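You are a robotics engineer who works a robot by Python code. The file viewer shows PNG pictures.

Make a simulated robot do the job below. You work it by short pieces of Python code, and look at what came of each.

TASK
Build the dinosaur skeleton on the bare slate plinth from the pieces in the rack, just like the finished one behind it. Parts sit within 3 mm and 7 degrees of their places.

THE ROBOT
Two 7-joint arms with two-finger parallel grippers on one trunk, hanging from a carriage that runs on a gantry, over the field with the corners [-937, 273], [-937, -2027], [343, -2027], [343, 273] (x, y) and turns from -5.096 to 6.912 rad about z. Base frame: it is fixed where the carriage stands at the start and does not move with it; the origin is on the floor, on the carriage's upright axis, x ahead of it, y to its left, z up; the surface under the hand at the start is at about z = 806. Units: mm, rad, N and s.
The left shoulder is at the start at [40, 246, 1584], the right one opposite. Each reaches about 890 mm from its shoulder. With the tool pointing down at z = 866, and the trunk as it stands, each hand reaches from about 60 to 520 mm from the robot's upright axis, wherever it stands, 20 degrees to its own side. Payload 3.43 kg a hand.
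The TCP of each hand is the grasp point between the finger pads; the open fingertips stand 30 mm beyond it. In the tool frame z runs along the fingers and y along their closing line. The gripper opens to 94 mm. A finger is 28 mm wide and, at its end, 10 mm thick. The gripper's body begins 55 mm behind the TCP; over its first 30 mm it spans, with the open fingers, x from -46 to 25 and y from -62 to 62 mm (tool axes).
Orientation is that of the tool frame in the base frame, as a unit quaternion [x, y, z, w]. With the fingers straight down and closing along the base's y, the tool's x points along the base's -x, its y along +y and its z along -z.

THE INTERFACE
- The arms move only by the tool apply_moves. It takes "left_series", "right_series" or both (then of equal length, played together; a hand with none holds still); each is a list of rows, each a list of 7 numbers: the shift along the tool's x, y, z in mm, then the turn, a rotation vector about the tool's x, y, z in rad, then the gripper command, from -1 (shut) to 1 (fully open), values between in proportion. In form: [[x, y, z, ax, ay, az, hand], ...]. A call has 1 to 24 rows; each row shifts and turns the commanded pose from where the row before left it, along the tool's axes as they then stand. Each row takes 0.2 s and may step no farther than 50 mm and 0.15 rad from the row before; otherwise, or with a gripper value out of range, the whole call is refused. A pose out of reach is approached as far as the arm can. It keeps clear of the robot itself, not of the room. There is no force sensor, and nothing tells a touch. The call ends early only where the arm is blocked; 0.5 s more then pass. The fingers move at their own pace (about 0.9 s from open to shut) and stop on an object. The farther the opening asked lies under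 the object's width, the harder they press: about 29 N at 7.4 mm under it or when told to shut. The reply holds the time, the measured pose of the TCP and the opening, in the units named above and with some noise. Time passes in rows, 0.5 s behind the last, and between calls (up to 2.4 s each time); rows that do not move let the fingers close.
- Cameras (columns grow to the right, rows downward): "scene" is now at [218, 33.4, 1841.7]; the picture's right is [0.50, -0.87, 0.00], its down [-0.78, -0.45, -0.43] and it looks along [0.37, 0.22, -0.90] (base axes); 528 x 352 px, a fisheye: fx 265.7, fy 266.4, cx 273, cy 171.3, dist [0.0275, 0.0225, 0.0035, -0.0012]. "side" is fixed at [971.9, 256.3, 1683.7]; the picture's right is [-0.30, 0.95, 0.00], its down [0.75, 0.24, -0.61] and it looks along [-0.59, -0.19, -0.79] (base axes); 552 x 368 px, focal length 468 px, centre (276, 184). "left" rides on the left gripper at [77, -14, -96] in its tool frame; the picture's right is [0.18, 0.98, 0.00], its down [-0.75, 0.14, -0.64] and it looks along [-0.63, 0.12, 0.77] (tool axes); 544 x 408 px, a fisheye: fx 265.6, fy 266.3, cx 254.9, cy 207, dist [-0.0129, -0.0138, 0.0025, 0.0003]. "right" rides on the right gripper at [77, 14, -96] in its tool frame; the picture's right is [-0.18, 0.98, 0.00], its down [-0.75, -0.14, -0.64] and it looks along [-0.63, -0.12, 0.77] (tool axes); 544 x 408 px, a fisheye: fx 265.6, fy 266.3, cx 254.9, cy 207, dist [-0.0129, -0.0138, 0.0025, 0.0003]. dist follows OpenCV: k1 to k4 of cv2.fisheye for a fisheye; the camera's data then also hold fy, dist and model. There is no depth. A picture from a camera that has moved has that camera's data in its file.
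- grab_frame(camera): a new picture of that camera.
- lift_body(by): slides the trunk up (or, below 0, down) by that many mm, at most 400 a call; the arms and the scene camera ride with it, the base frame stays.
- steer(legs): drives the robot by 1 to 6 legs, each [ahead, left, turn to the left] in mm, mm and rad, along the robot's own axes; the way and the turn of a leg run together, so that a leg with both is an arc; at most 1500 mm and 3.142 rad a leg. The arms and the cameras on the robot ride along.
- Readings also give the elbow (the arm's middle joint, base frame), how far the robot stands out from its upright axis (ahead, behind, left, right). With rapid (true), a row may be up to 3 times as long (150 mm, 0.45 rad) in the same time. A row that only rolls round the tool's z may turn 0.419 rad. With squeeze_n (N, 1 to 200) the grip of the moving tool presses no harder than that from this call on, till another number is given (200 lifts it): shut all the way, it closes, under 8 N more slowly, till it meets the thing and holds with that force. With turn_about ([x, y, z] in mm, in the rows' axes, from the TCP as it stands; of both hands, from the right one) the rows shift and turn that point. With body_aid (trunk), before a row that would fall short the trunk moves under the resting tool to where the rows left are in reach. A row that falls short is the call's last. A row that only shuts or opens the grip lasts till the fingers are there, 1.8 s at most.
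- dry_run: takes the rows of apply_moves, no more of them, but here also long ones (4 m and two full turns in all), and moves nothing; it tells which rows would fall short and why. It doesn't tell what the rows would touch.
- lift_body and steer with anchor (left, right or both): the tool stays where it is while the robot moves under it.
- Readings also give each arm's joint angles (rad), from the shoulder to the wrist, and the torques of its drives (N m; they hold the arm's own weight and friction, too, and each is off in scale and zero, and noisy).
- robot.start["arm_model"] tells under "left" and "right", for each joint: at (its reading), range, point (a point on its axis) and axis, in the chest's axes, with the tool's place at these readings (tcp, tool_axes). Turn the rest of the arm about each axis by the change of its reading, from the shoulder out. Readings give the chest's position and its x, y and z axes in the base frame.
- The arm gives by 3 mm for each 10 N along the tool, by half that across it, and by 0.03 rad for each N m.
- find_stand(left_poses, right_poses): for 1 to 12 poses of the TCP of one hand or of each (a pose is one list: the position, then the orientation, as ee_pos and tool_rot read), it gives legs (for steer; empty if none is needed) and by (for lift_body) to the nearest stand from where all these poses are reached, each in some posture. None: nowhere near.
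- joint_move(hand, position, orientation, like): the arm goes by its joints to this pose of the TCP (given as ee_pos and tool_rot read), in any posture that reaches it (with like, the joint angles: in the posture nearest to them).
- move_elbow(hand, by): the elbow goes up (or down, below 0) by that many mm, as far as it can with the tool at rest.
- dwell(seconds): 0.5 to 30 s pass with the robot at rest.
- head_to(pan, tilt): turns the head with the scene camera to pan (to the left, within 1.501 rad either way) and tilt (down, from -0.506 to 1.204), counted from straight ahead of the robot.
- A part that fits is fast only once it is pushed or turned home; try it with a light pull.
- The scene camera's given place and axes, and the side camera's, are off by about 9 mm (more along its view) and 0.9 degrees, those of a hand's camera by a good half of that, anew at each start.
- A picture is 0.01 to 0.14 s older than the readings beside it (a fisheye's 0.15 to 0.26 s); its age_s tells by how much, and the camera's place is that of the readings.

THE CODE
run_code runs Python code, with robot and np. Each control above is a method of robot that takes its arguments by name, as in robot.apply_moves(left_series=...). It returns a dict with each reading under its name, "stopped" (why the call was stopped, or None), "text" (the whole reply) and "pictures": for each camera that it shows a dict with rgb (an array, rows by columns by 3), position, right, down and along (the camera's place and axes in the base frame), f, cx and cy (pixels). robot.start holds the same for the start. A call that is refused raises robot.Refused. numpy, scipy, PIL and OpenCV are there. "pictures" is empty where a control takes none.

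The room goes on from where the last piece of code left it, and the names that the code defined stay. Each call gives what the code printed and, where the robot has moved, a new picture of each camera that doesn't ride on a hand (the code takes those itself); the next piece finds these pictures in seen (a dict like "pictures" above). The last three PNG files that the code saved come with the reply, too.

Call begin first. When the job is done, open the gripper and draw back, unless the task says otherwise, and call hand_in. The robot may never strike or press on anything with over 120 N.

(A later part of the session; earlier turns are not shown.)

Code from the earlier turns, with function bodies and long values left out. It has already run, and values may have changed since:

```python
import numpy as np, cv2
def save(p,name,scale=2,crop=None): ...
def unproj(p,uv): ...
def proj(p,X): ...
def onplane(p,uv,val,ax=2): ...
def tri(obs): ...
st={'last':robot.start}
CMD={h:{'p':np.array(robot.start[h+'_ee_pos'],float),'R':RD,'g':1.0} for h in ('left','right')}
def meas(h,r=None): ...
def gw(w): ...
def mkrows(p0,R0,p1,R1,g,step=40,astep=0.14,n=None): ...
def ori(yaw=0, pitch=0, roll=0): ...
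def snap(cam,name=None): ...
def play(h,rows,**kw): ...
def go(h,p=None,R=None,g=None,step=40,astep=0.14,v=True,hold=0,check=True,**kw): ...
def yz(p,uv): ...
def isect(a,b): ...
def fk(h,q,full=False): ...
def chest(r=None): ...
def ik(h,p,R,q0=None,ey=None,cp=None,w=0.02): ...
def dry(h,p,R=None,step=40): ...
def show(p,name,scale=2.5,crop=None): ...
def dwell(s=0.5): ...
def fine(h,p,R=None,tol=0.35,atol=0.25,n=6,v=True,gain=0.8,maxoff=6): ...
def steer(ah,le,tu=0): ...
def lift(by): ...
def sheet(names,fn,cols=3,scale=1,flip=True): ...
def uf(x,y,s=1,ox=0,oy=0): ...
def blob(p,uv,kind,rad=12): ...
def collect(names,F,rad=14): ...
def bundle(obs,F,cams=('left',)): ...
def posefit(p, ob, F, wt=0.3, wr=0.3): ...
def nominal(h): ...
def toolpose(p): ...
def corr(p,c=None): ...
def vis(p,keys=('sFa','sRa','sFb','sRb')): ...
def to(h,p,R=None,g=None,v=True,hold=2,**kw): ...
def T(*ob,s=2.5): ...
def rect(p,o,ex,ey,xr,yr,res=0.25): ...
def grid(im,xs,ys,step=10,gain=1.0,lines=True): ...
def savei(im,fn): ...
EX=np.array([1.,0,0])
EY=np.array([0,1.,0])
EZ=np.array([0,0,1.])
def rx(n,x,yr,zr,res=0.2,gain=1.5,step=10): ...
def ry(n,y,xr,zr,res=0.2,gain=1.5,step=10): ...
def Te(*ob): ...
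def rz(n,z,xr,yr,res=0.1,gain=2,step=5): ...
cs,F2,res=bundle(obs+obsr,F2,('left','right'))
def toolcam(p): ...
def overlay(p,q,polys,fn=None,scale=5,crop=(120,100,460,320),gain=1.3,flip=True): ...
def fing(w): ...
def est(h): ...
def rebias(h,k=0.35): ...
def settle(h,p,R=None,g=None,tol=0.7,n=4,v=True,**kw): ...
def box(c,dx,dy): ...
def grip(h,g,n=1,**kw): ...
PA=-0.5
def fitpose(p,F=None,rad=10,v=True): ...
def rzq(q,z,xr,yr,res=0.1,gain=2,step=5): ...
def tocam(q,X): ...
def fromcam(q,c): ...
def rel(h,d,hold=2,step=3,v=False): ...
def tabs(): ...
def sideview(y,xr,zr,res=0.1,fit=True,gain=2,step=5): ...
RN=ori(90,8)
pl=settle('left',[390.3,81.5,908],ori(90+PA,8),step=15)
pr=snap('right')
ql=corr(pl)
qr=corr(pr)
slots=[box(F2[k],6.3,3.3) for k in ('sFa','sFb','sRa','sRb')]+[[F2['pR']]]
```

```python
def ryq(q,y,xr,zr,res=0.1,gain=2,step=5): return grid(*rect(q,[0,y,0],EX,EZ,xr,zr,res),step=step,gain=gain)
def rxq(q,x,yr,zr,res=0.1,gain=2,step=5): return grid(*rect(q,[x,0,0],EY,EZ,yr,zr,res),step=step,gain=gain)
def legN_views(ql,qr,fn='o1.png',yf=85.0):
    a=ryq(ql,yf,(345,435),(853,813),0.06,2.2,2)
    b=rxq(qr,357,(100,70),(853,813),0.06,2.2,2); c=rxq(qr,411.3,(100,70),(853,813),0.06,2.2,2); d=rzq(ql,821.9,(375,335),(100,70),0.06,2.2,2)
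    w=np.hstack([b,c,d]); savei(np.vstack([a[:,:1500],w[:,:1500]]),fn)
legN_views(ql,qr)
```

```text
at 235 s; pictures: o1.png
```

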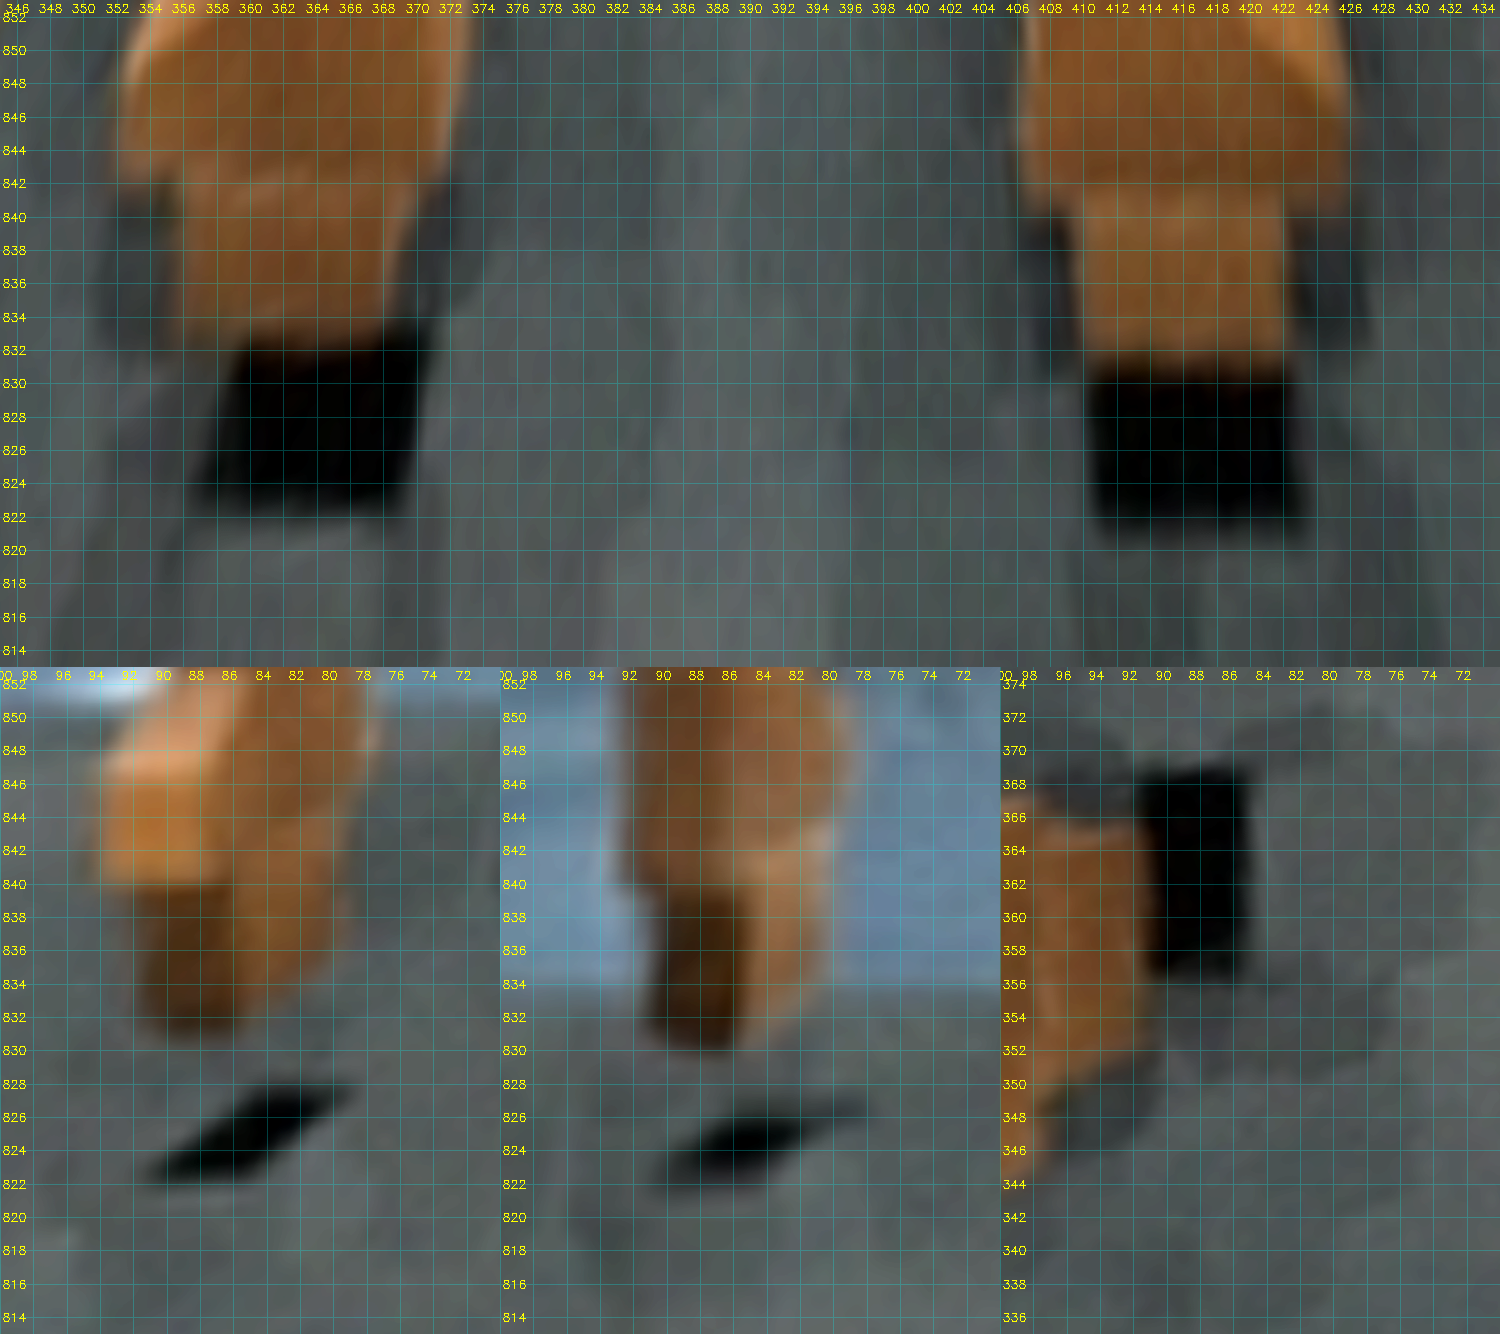

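```python
rel('left',[1.15,0,-6.5],step=3,v=True)
pl=snap('left'); pr=snap('right'); ql=corr(pl); qr=corr(pr); legN_views(ql,qr)
```

```text
left at [390.2  82.1 901. ] err [-1.04  0.49 -0.33] rot err deg [-0.03  0.15  0.08] w 66.1 t 236.4
at 236 s; pictures: scene, side, o1.png
```

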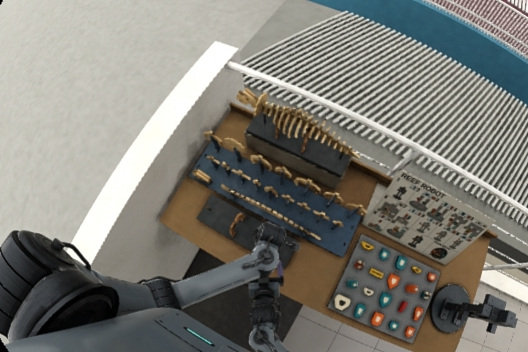

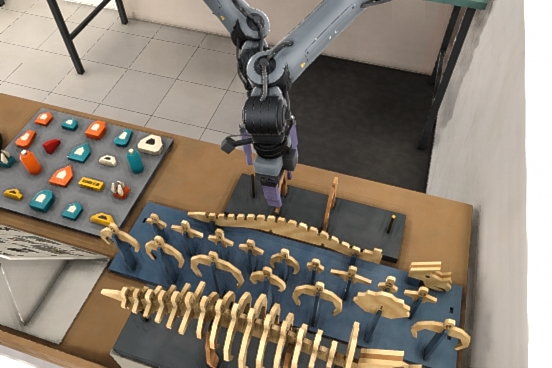

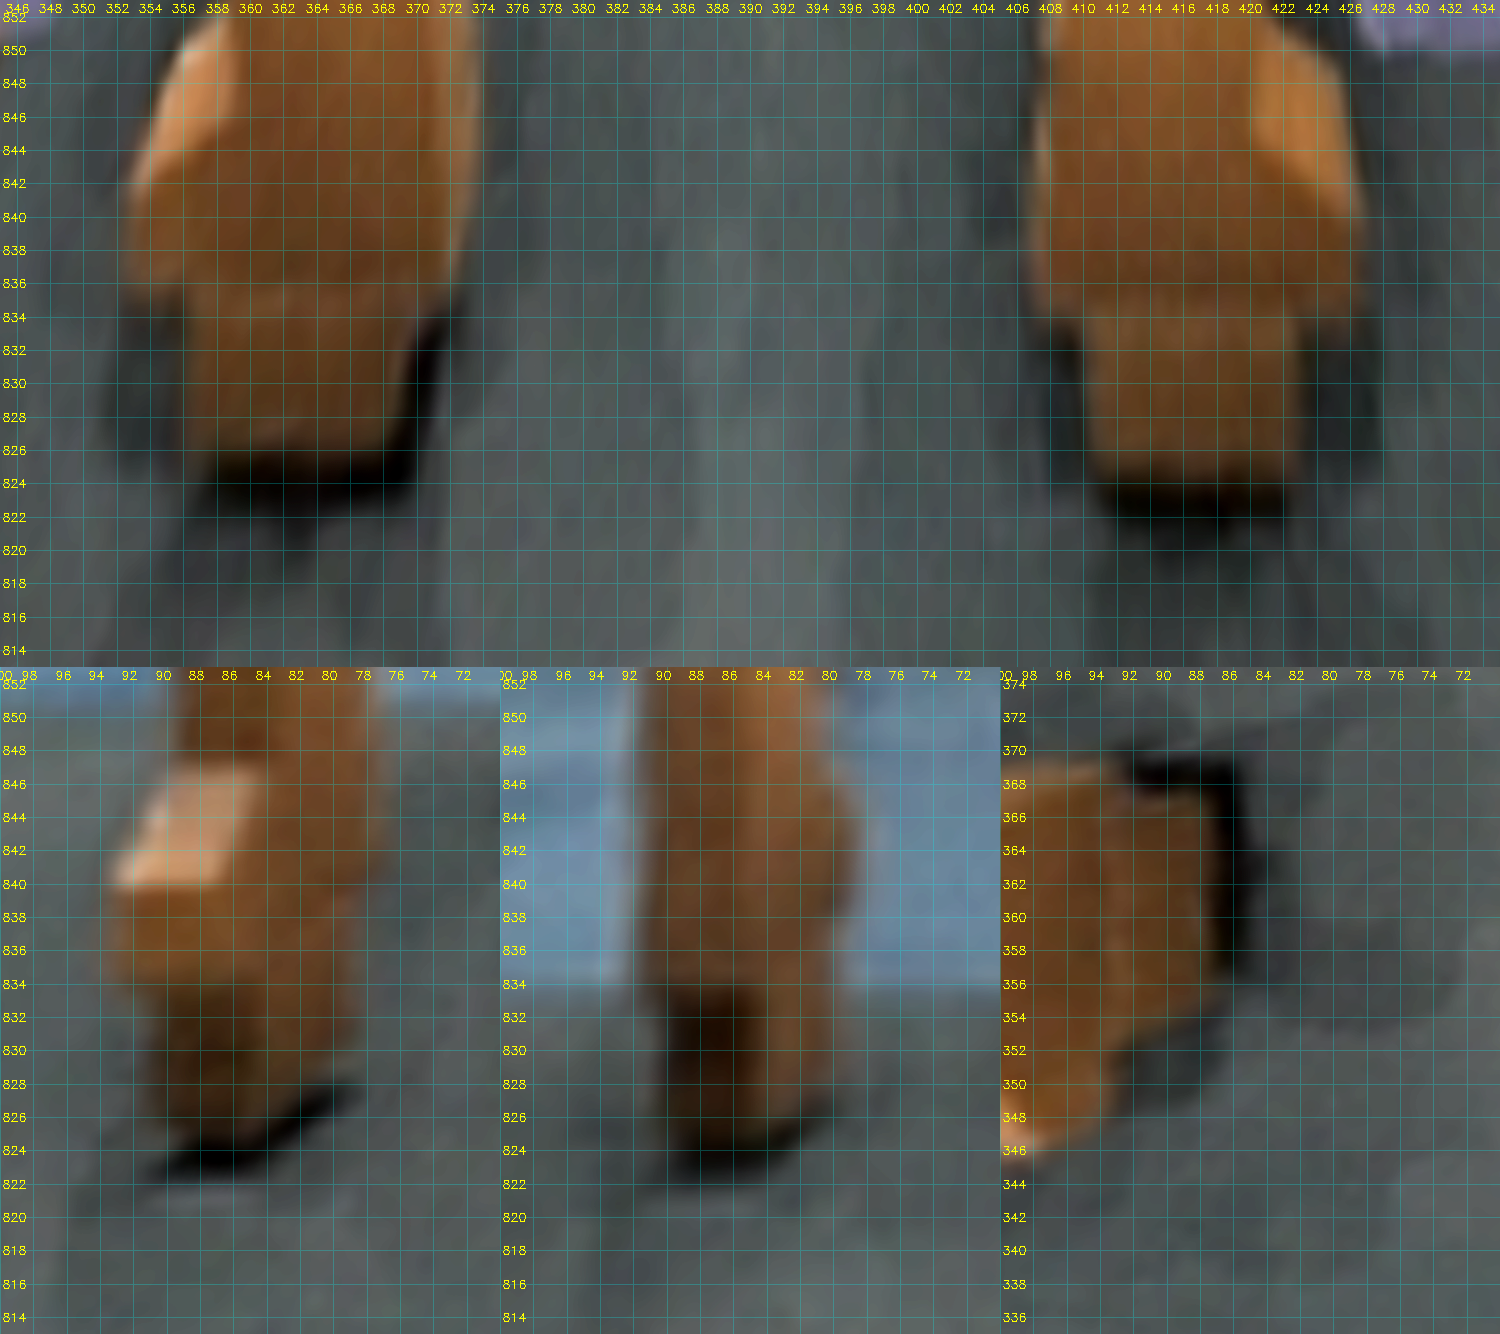

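```python
rel('left',[0.4,0.5,-2],step=2,hold=0,v=False); rel('left',[0,0,-3],step=1.5,v=True); print(st['last']['left_joint torques'])
pl=snap('left'); pr=snap('right'); ql=corr(pl); qr=corr(pr); legN_views(ql,qr)
```

```text
left at [390.5  82.  897.2] err [-1.14 -0.11  0.87] rot err deg [-0.03  0.15  0.08] w 66.1 t 238.1
[4.95, -5.59, -0.27, 6.9, 0.17, -0.08, -0.03]
at 238 s; pictures: scene, side, o1.png
```

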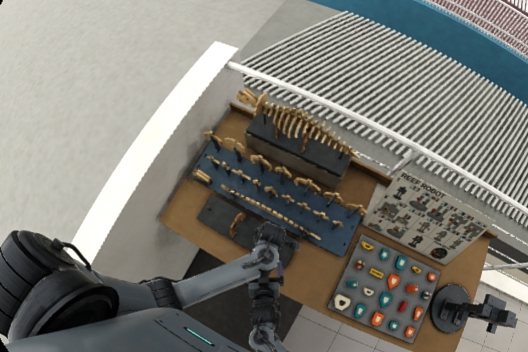

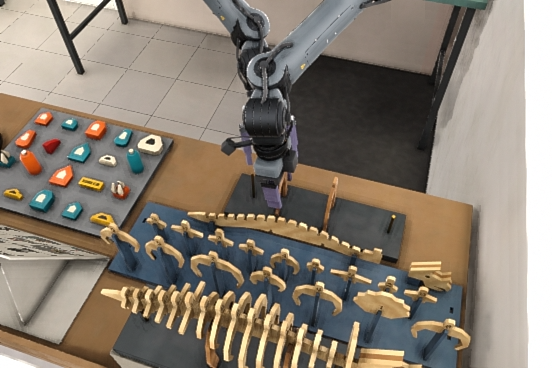

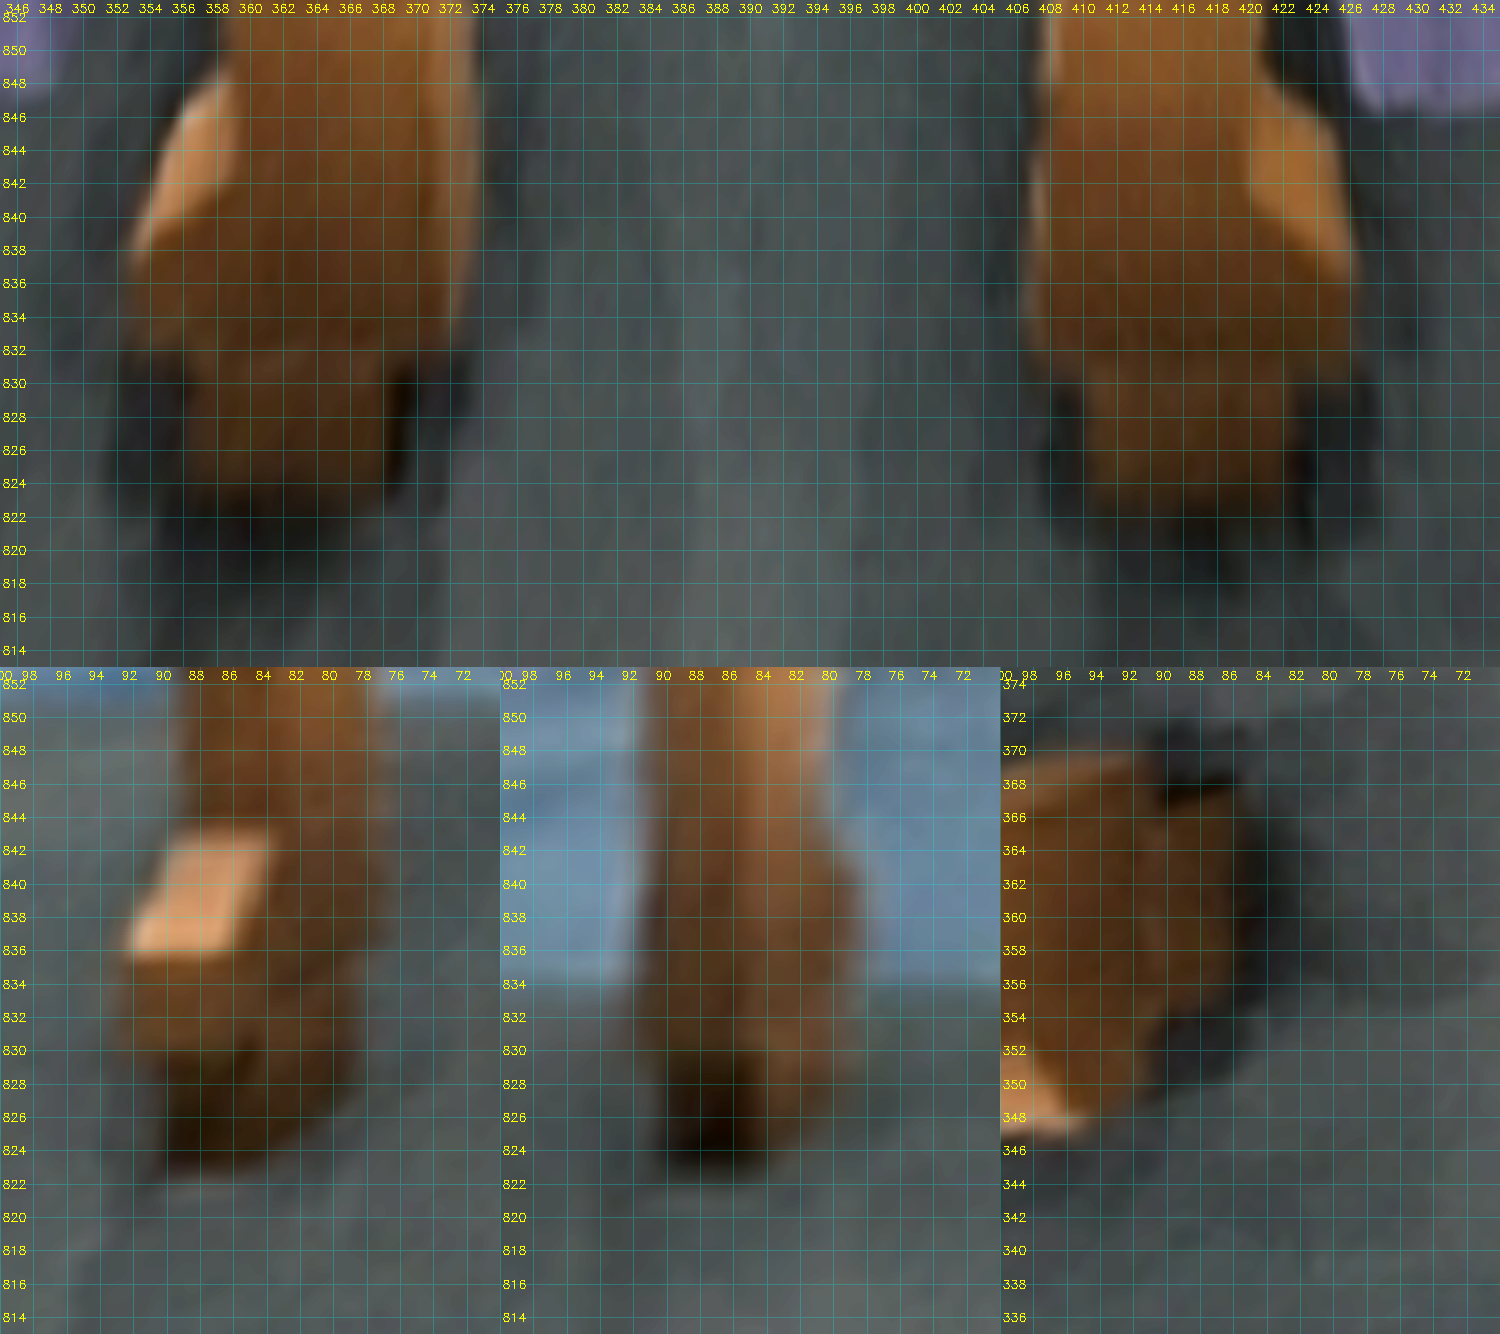

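```python
for d in (3,3):
    rel('left',[0,0,-d],step=1.5,v=True); print(st['last']['left_joint torques'])
pl=snap('left'); pr=snap('right'); ql=corr(pl); qr=corr(pr); legN_views(ql,qr)
```

```text
left at [391.4  82.6 893.9] err [-0.24  0.49  0.57] rot err deg [-0.11  0.23  0.08] w 66.1 t 239.2
[5.68, -6.17, -1.06, 7.35, 0.16, 0.02, -0.04]
left at [390.6  82.5 890.1] err [-1.04  0.39 -0.23] rot err deg [-0.11  0.4   0.09] w 66.1 t 240.1
[7.09, -5.55, -0.4, 7.72, 0.32, 0.49, -0.02]
at 240 s; pictures: scene, side, o1.png
```

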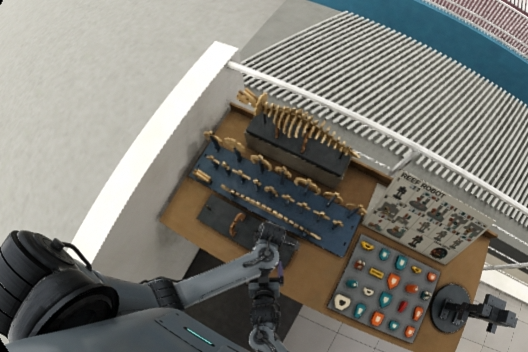

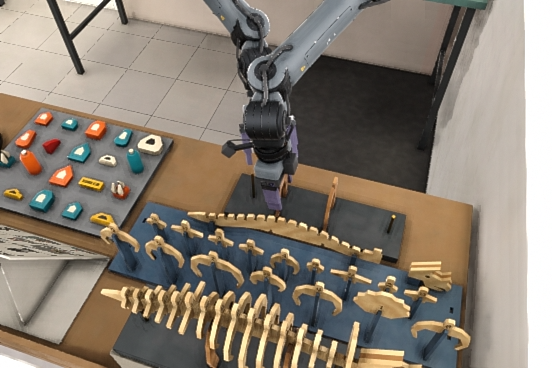

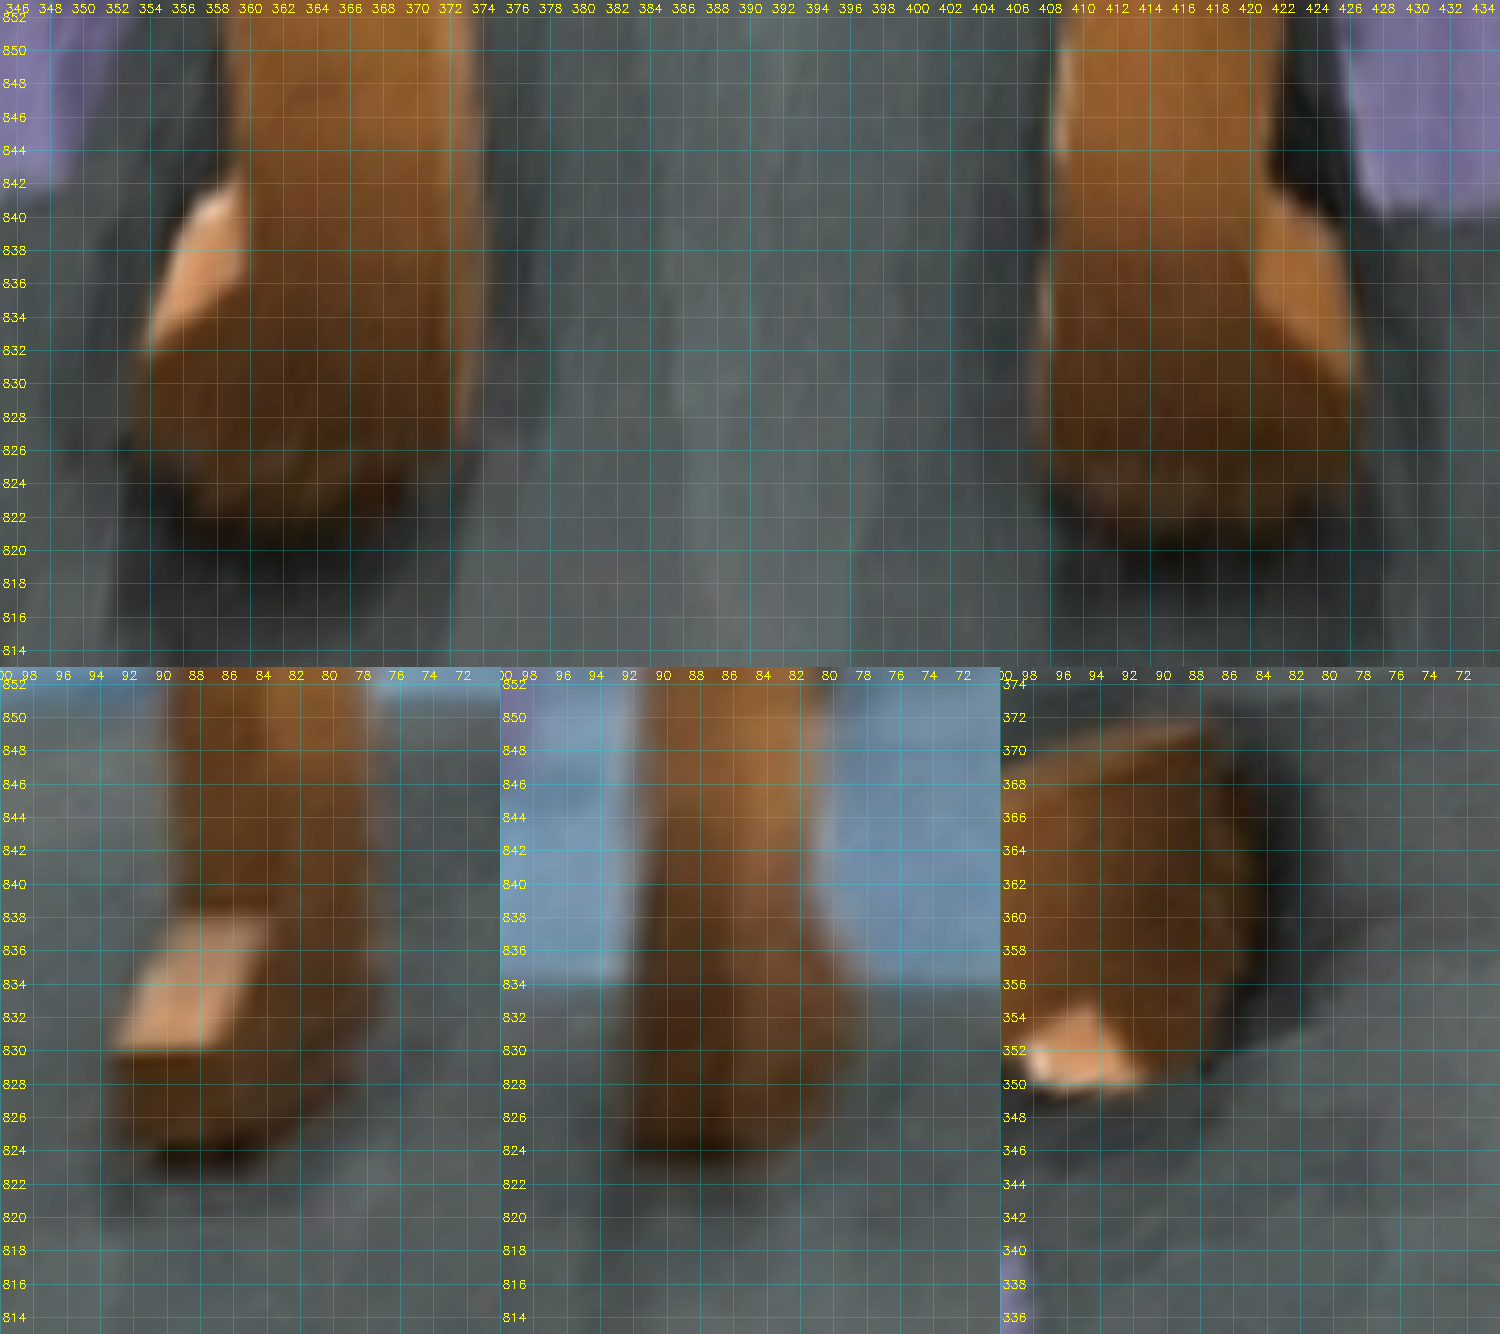

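```python
for d in (3,2):
    rel('left',[0,0,-d],step=1.5,v=True); print(st['last']['left_joint torques'])
rel('left',[0,0,1.5],step=1.5,v=True)
grip('left',gw(84))
rel('left',[0,0,40],step=8); rel('left',[0,0,70],step=15)
pl=snap('left'); pr=snap('right'); ql=corr(pl); qr=corr(pr); legN_views(ql,qr)
savei(rzq(ql,934.7,(420,360),(105,70),0.1,1.5),'o2.png')
show(pr,'o3.png',2)
```

```text
left at [390.9  81.6 889. ] err [-0.74 -0.51  1.67] rot err deg [-0.03  0.14  0.24] w 66.1 t 241.0
[6.04, -5.44, -0.35, 6.5, 0.21, 0.42, -0.04]
left at [390.5  81.3 888.5] err [-1.14 -0.81  3.17] rot err deg [ 0.13 -0.02  0.23] w 66.1 t 241.9
[5.06, -5.14, -0.5, 5.63, -0.1, 0.53, -0.03]
left at [390.5  81.4 888.6] err [-1.14 -0.71  1.77] rot err deg [0.05 0.06 0.23] w 66.1 t 242.6
left width 83.9 [390.8  83.  887.8]
at 247 s; pictures: scene, side, o1.png, o2.png, o3.png
```

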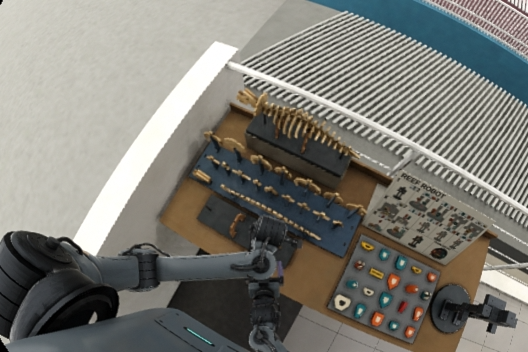

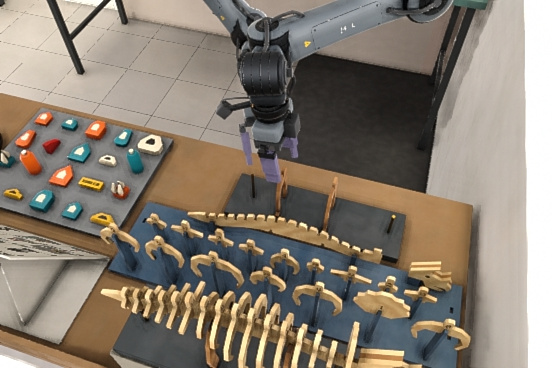

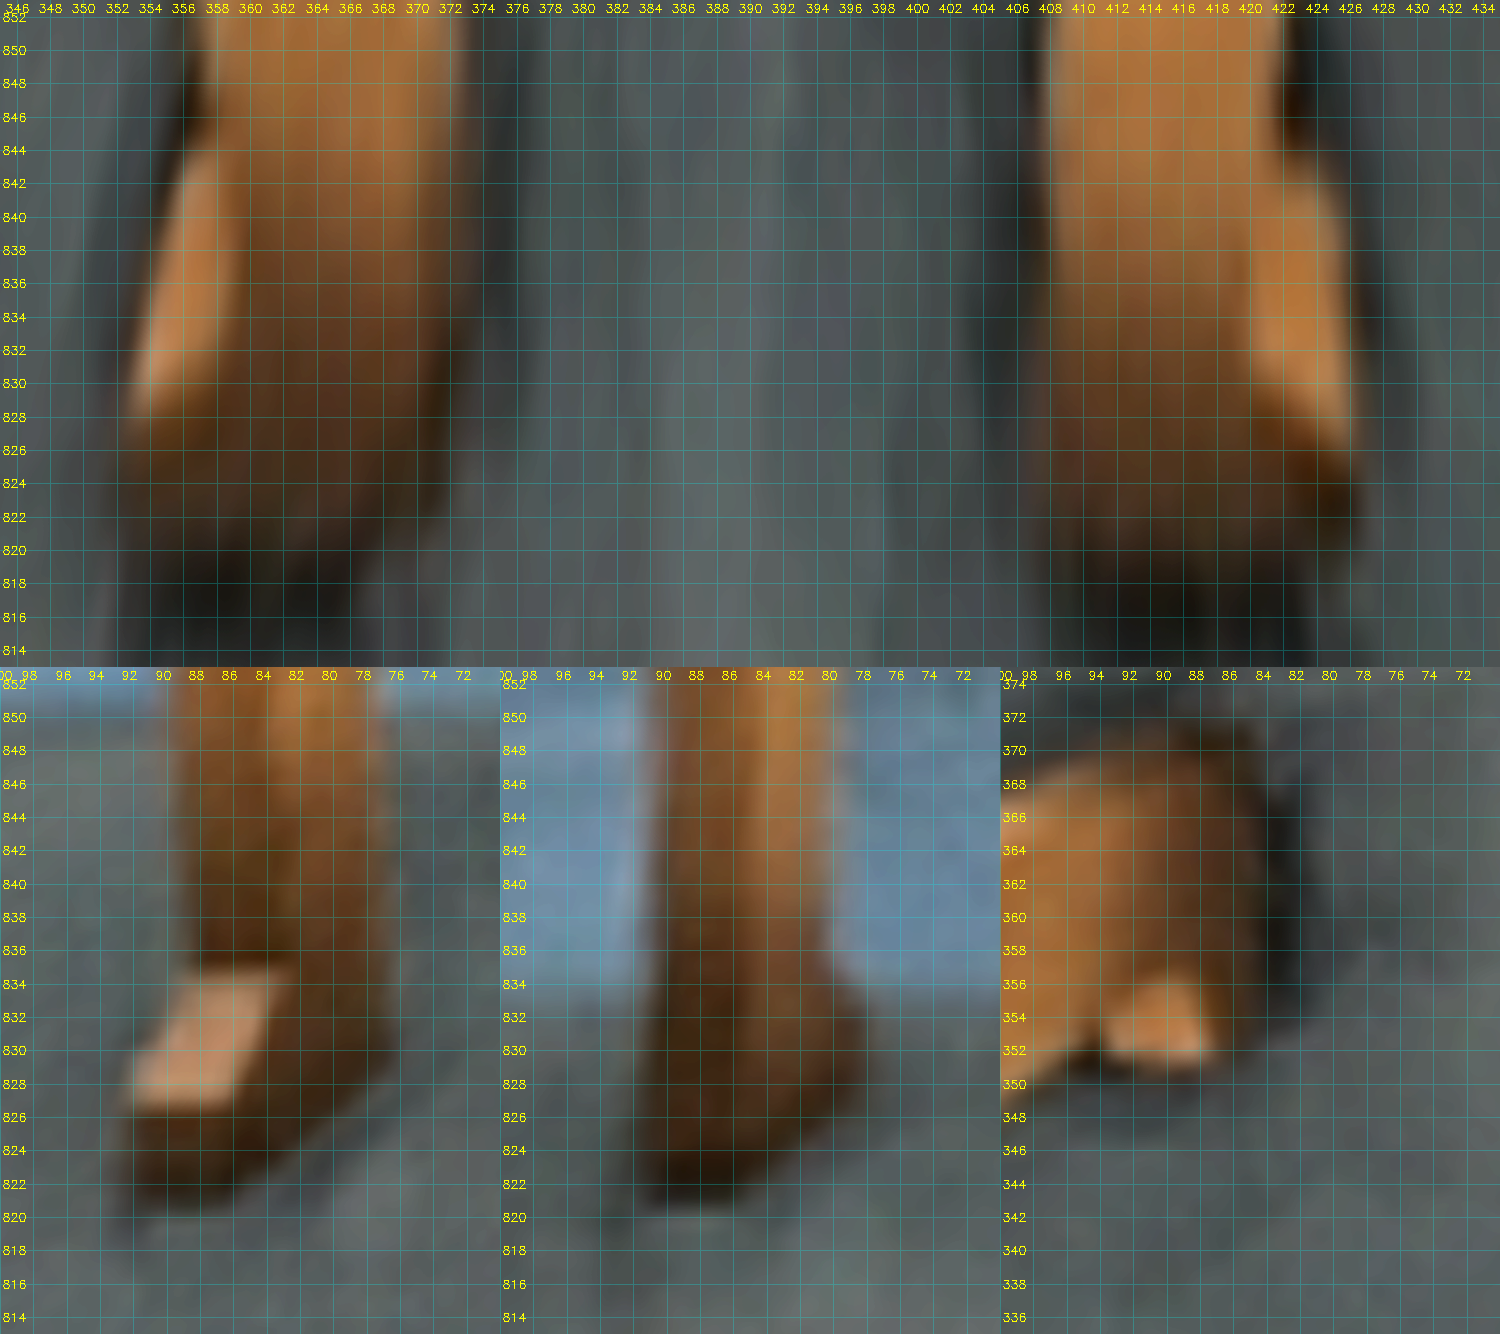

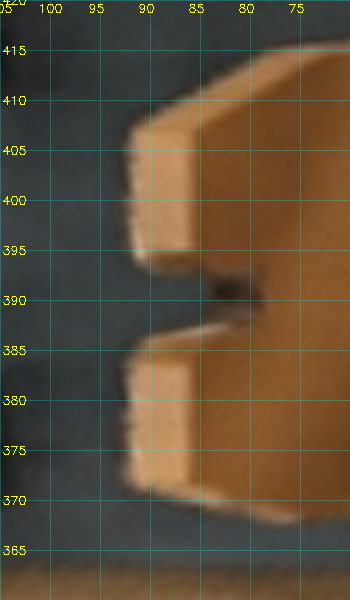

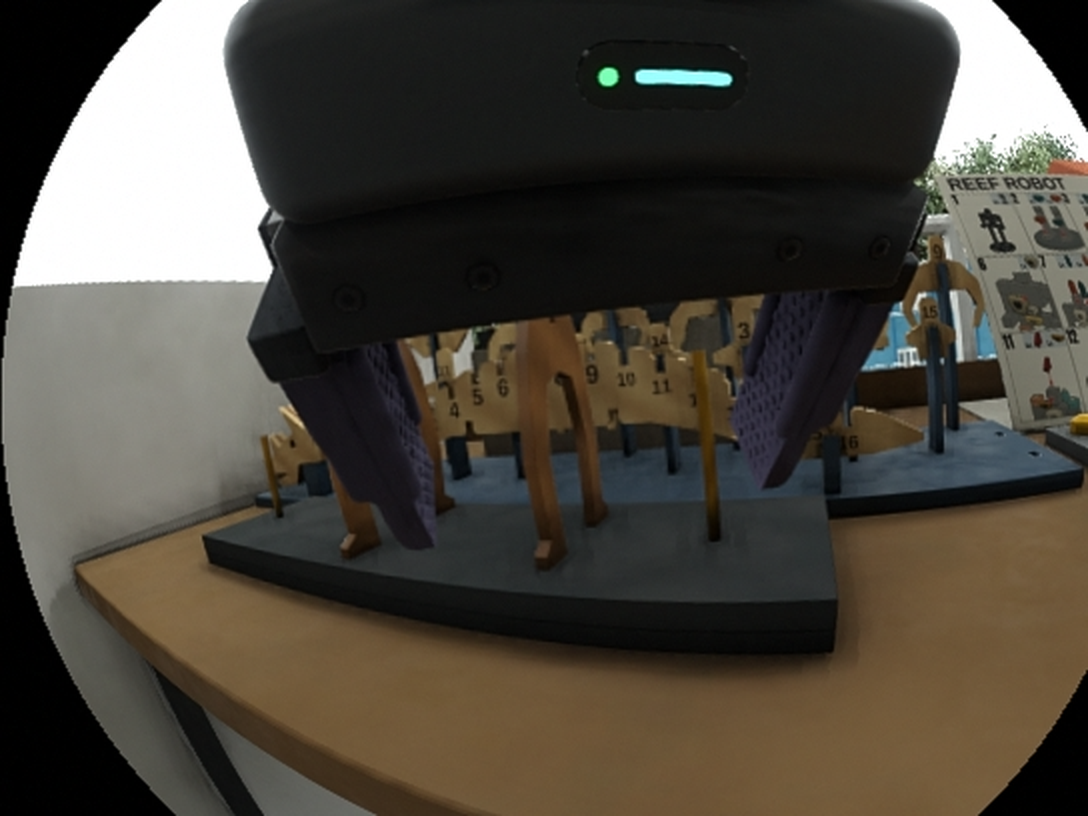

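```python
to('right',[270,-60,930],ori(35,40),step=25)
to('right',[300,-250,1030],ori(45,15))
print(T(('d2',745,685),('d3',425,625),('d0',1293,726))[0],T(('d2',980,690),('d3',626,644))[0],T(('d2',1194,765),('d3',918,756))[0])
savei(np.vstack([rx('d1',484.1,(335,175),(925,845),0.1,step=5),rx('d2',484.1,(240,80),(925,845),0.1,step=5)]),'o1.png')
savei(np.vstack([rx('d3',484.1,(190,30),(925,845),0.1,step=5),rx('d4',484.1,(100,-60),(910,825),0.1,step=5)]),'o2.png')
top=[(323,883),(283,882),(261,884),(239,891),(217,901),(195,909),(173,913),(151,916),(129,917),(107,915),(85,909),(63,902),(41,893),(19,884),(-3,876),(-25,868),(-47,861),(-65,858),(-95,840)]
bot=[(323,852),(258,852),(222,862),(72,862),(30,851),(-17,832),(-65,832),(-95,837)]
ys=np.arange(-95,323); h=np.interp(ys,*np.array(top[::-1]).T)-np.interp(ys,*np.array(bot[::-1]).T); print('com',((h*ys).sum()+14*16*313)/(h.sum()+14*16),h.sum())
```

```text
right at [270.6 -60.4 930.1] err [ 0.6 -0.4  0.1] rot err deg [ 0.31 -0.23 -0.25] w 93.8 t 248.7
right at [ 301.6 -250.9 1028.2] err [ 1.6 -0.9 -1.8] rot err deg [ 0.13  0.01 -0.03] w 93.8 t 250.6
[485.16 195.19 888.09] [485.02 128.61 895.47] [484.76  40.89 873.01]
com 124.33850287594119 16089.5
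at 251 s; pictures: scene, side, o1.png, o2.png
```

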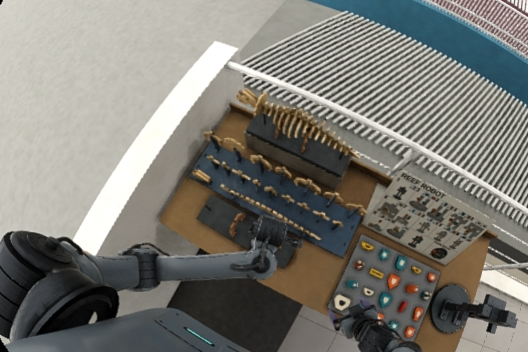

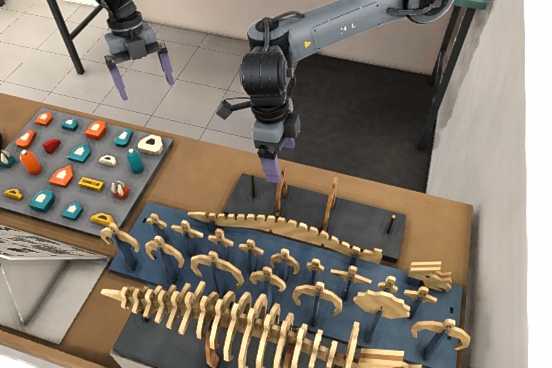

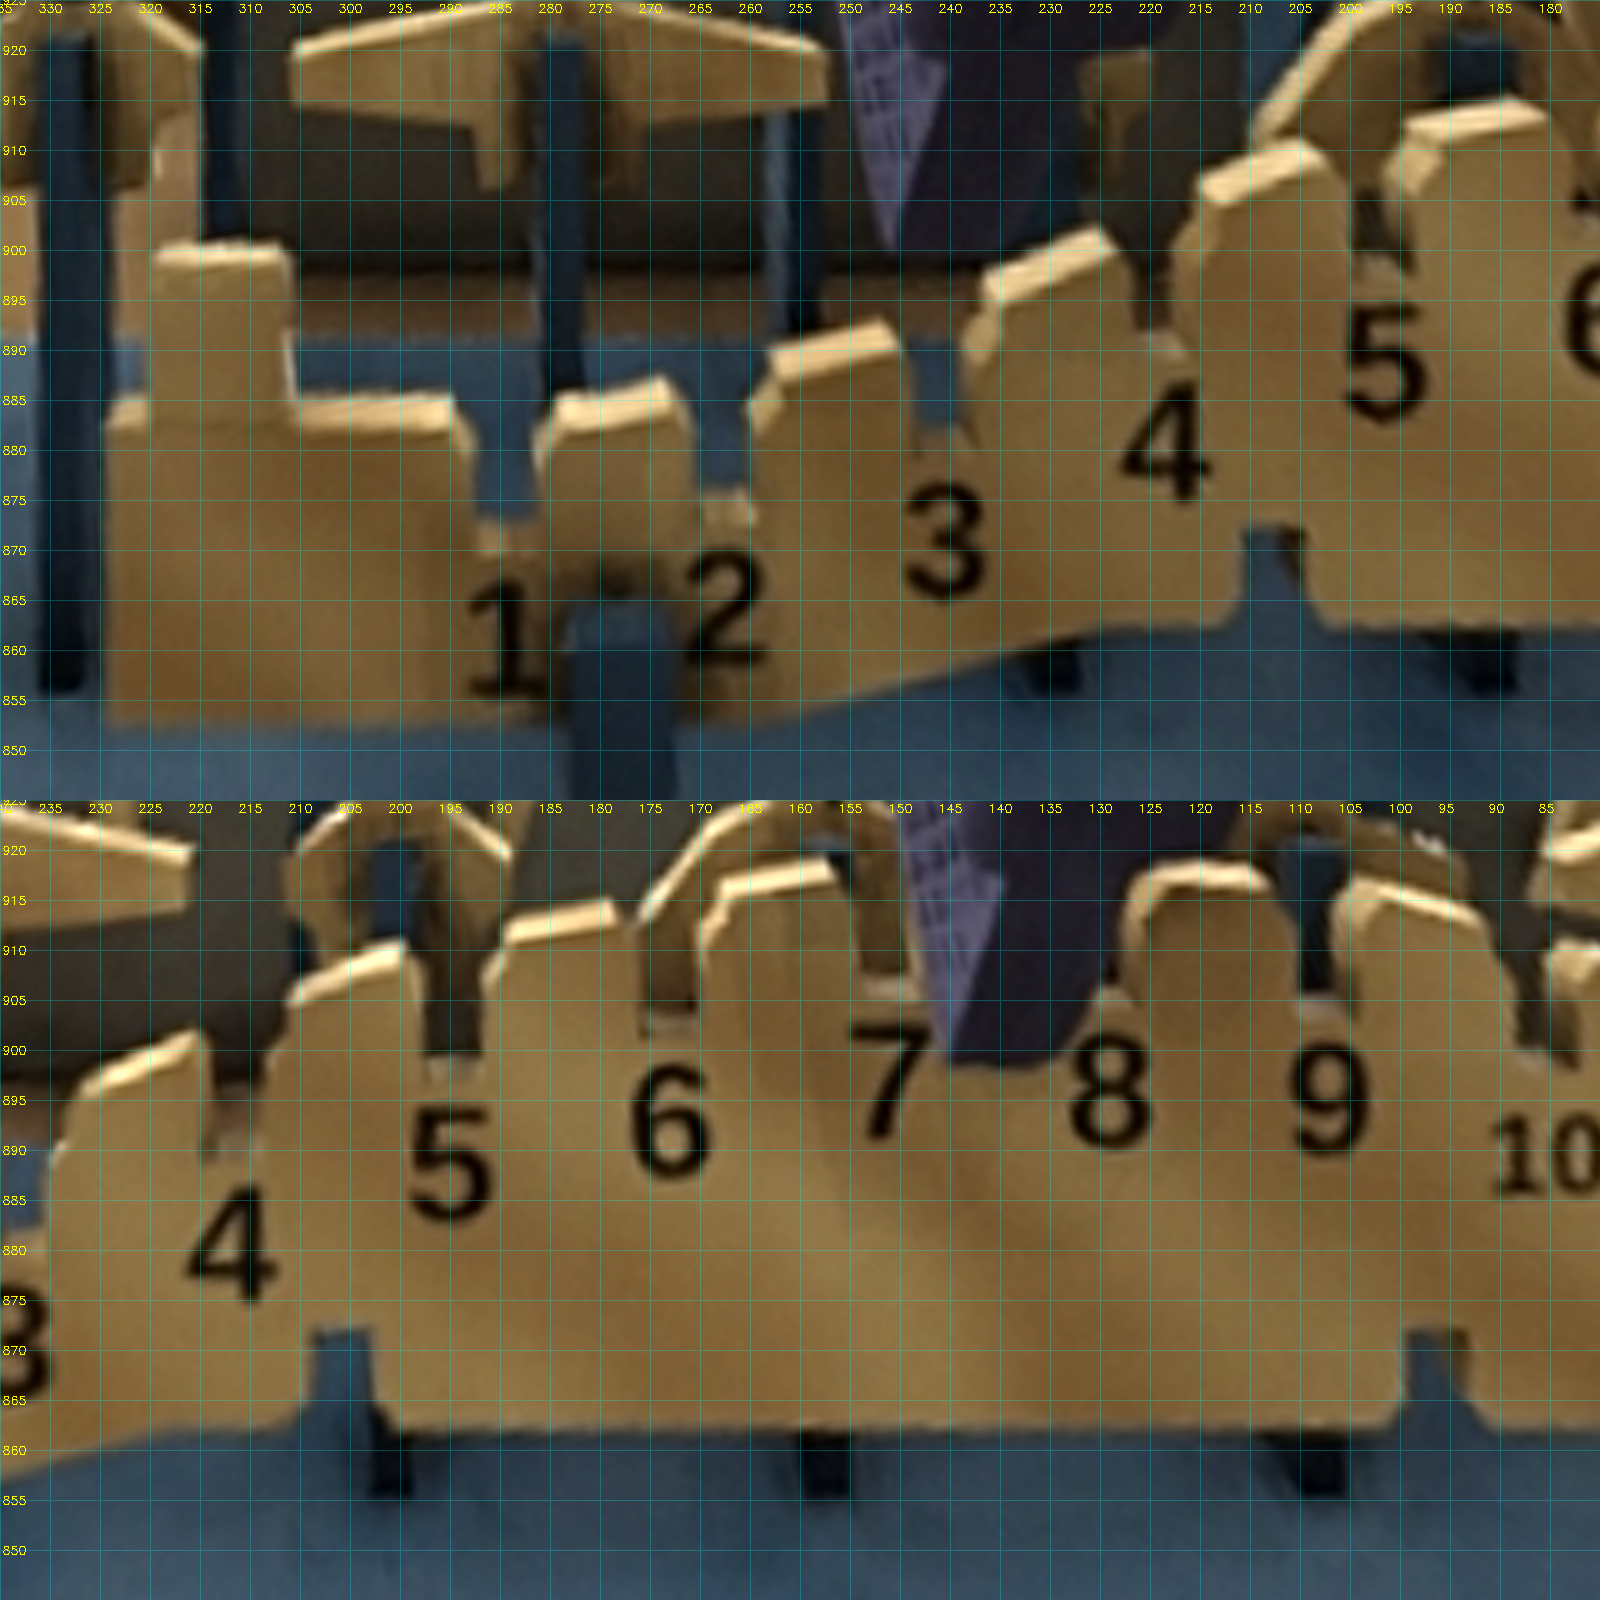

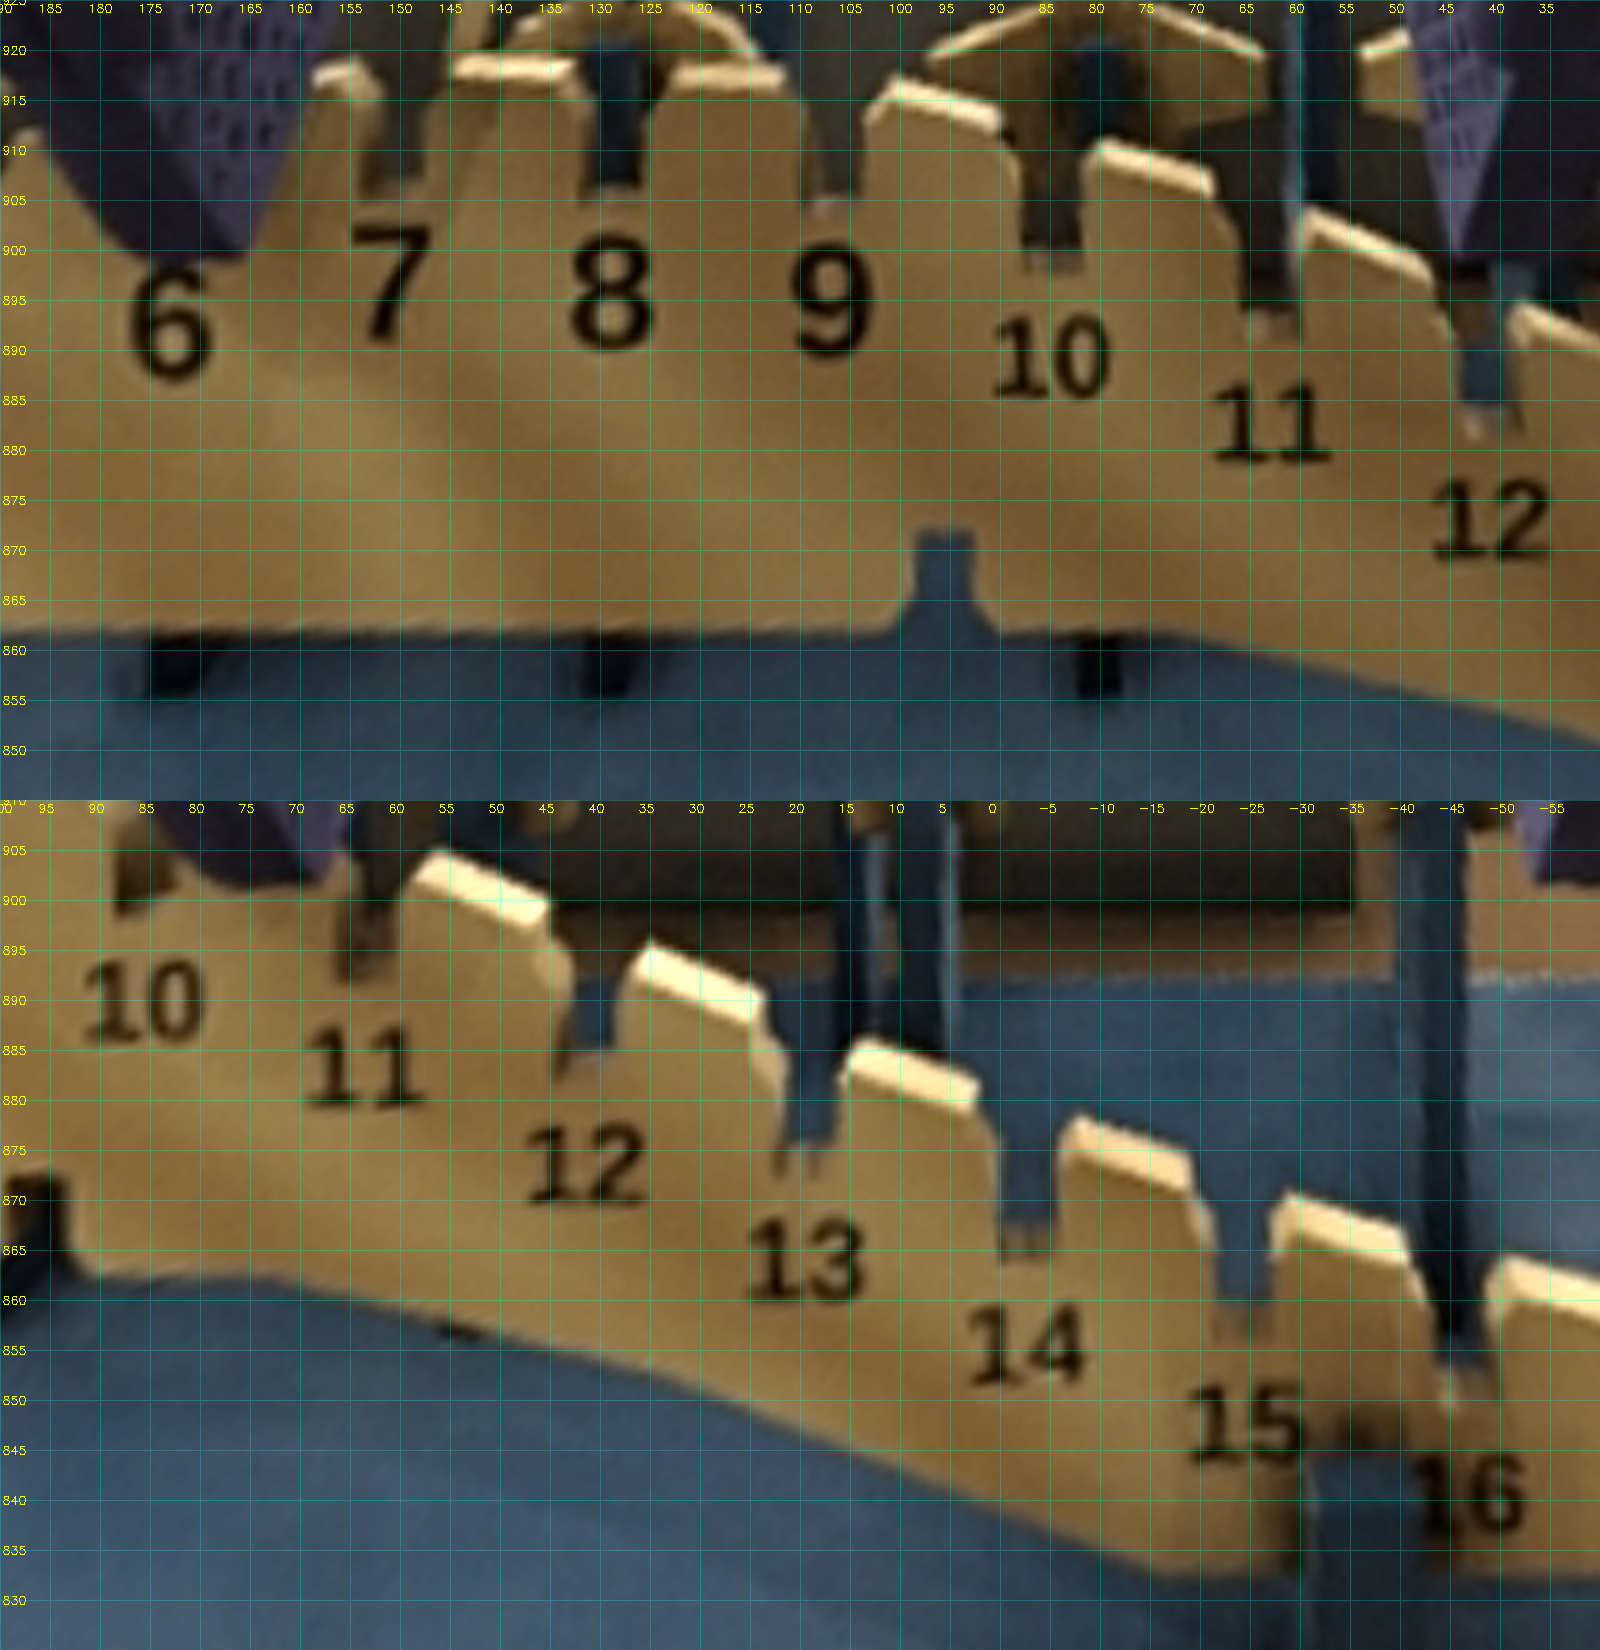

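```python
to('left',[420,200,1020],ori(0,0),g=gw(28))
steer(20,-70)
to('left',[488,129.2,1000],ori(-90,0)); rebias('left')
pl=settle('left',[488,129.2,960],ori(-90,0),step=15); ql=corr(pl)
print(st['last']['left_joint angles'],st['last']['left_elbow'])
a=rzq(ql,917,(505,470),(160,100),0.06,1.5,2)
savei(a,'o1.png'); show(pl,'o2.png',2)
```

```text
left at [ 419.8  199.7 1019.5] err [-0.2 -0.3 -0.5] rot err deg [0.23 0.11 0.  ] w 28.2 t 253.6
chest [ 131.3  -87.9 1583.6] [1. 0. 0.] [134.8, -87.6, -0.0]
left at [485.6 130.5 998. ] err [-2.4  1.3 -2. ] rot err deg [ 0.41  0.08 -0.16] w 28.2 t 258.4
left settled 3 [488.8  130.69 961.24] err [0.8  1.49 1.24] [ 0.07 -0.1   0.03] w 28.2 t 261.5
[-0.147, 0.115, -0.087, 1.555, -0.524, -1.37, -0.951] [153.1, 196.8, 1245.8]
at 262 s; pictures: scene, side, o1.png, o2.png
```

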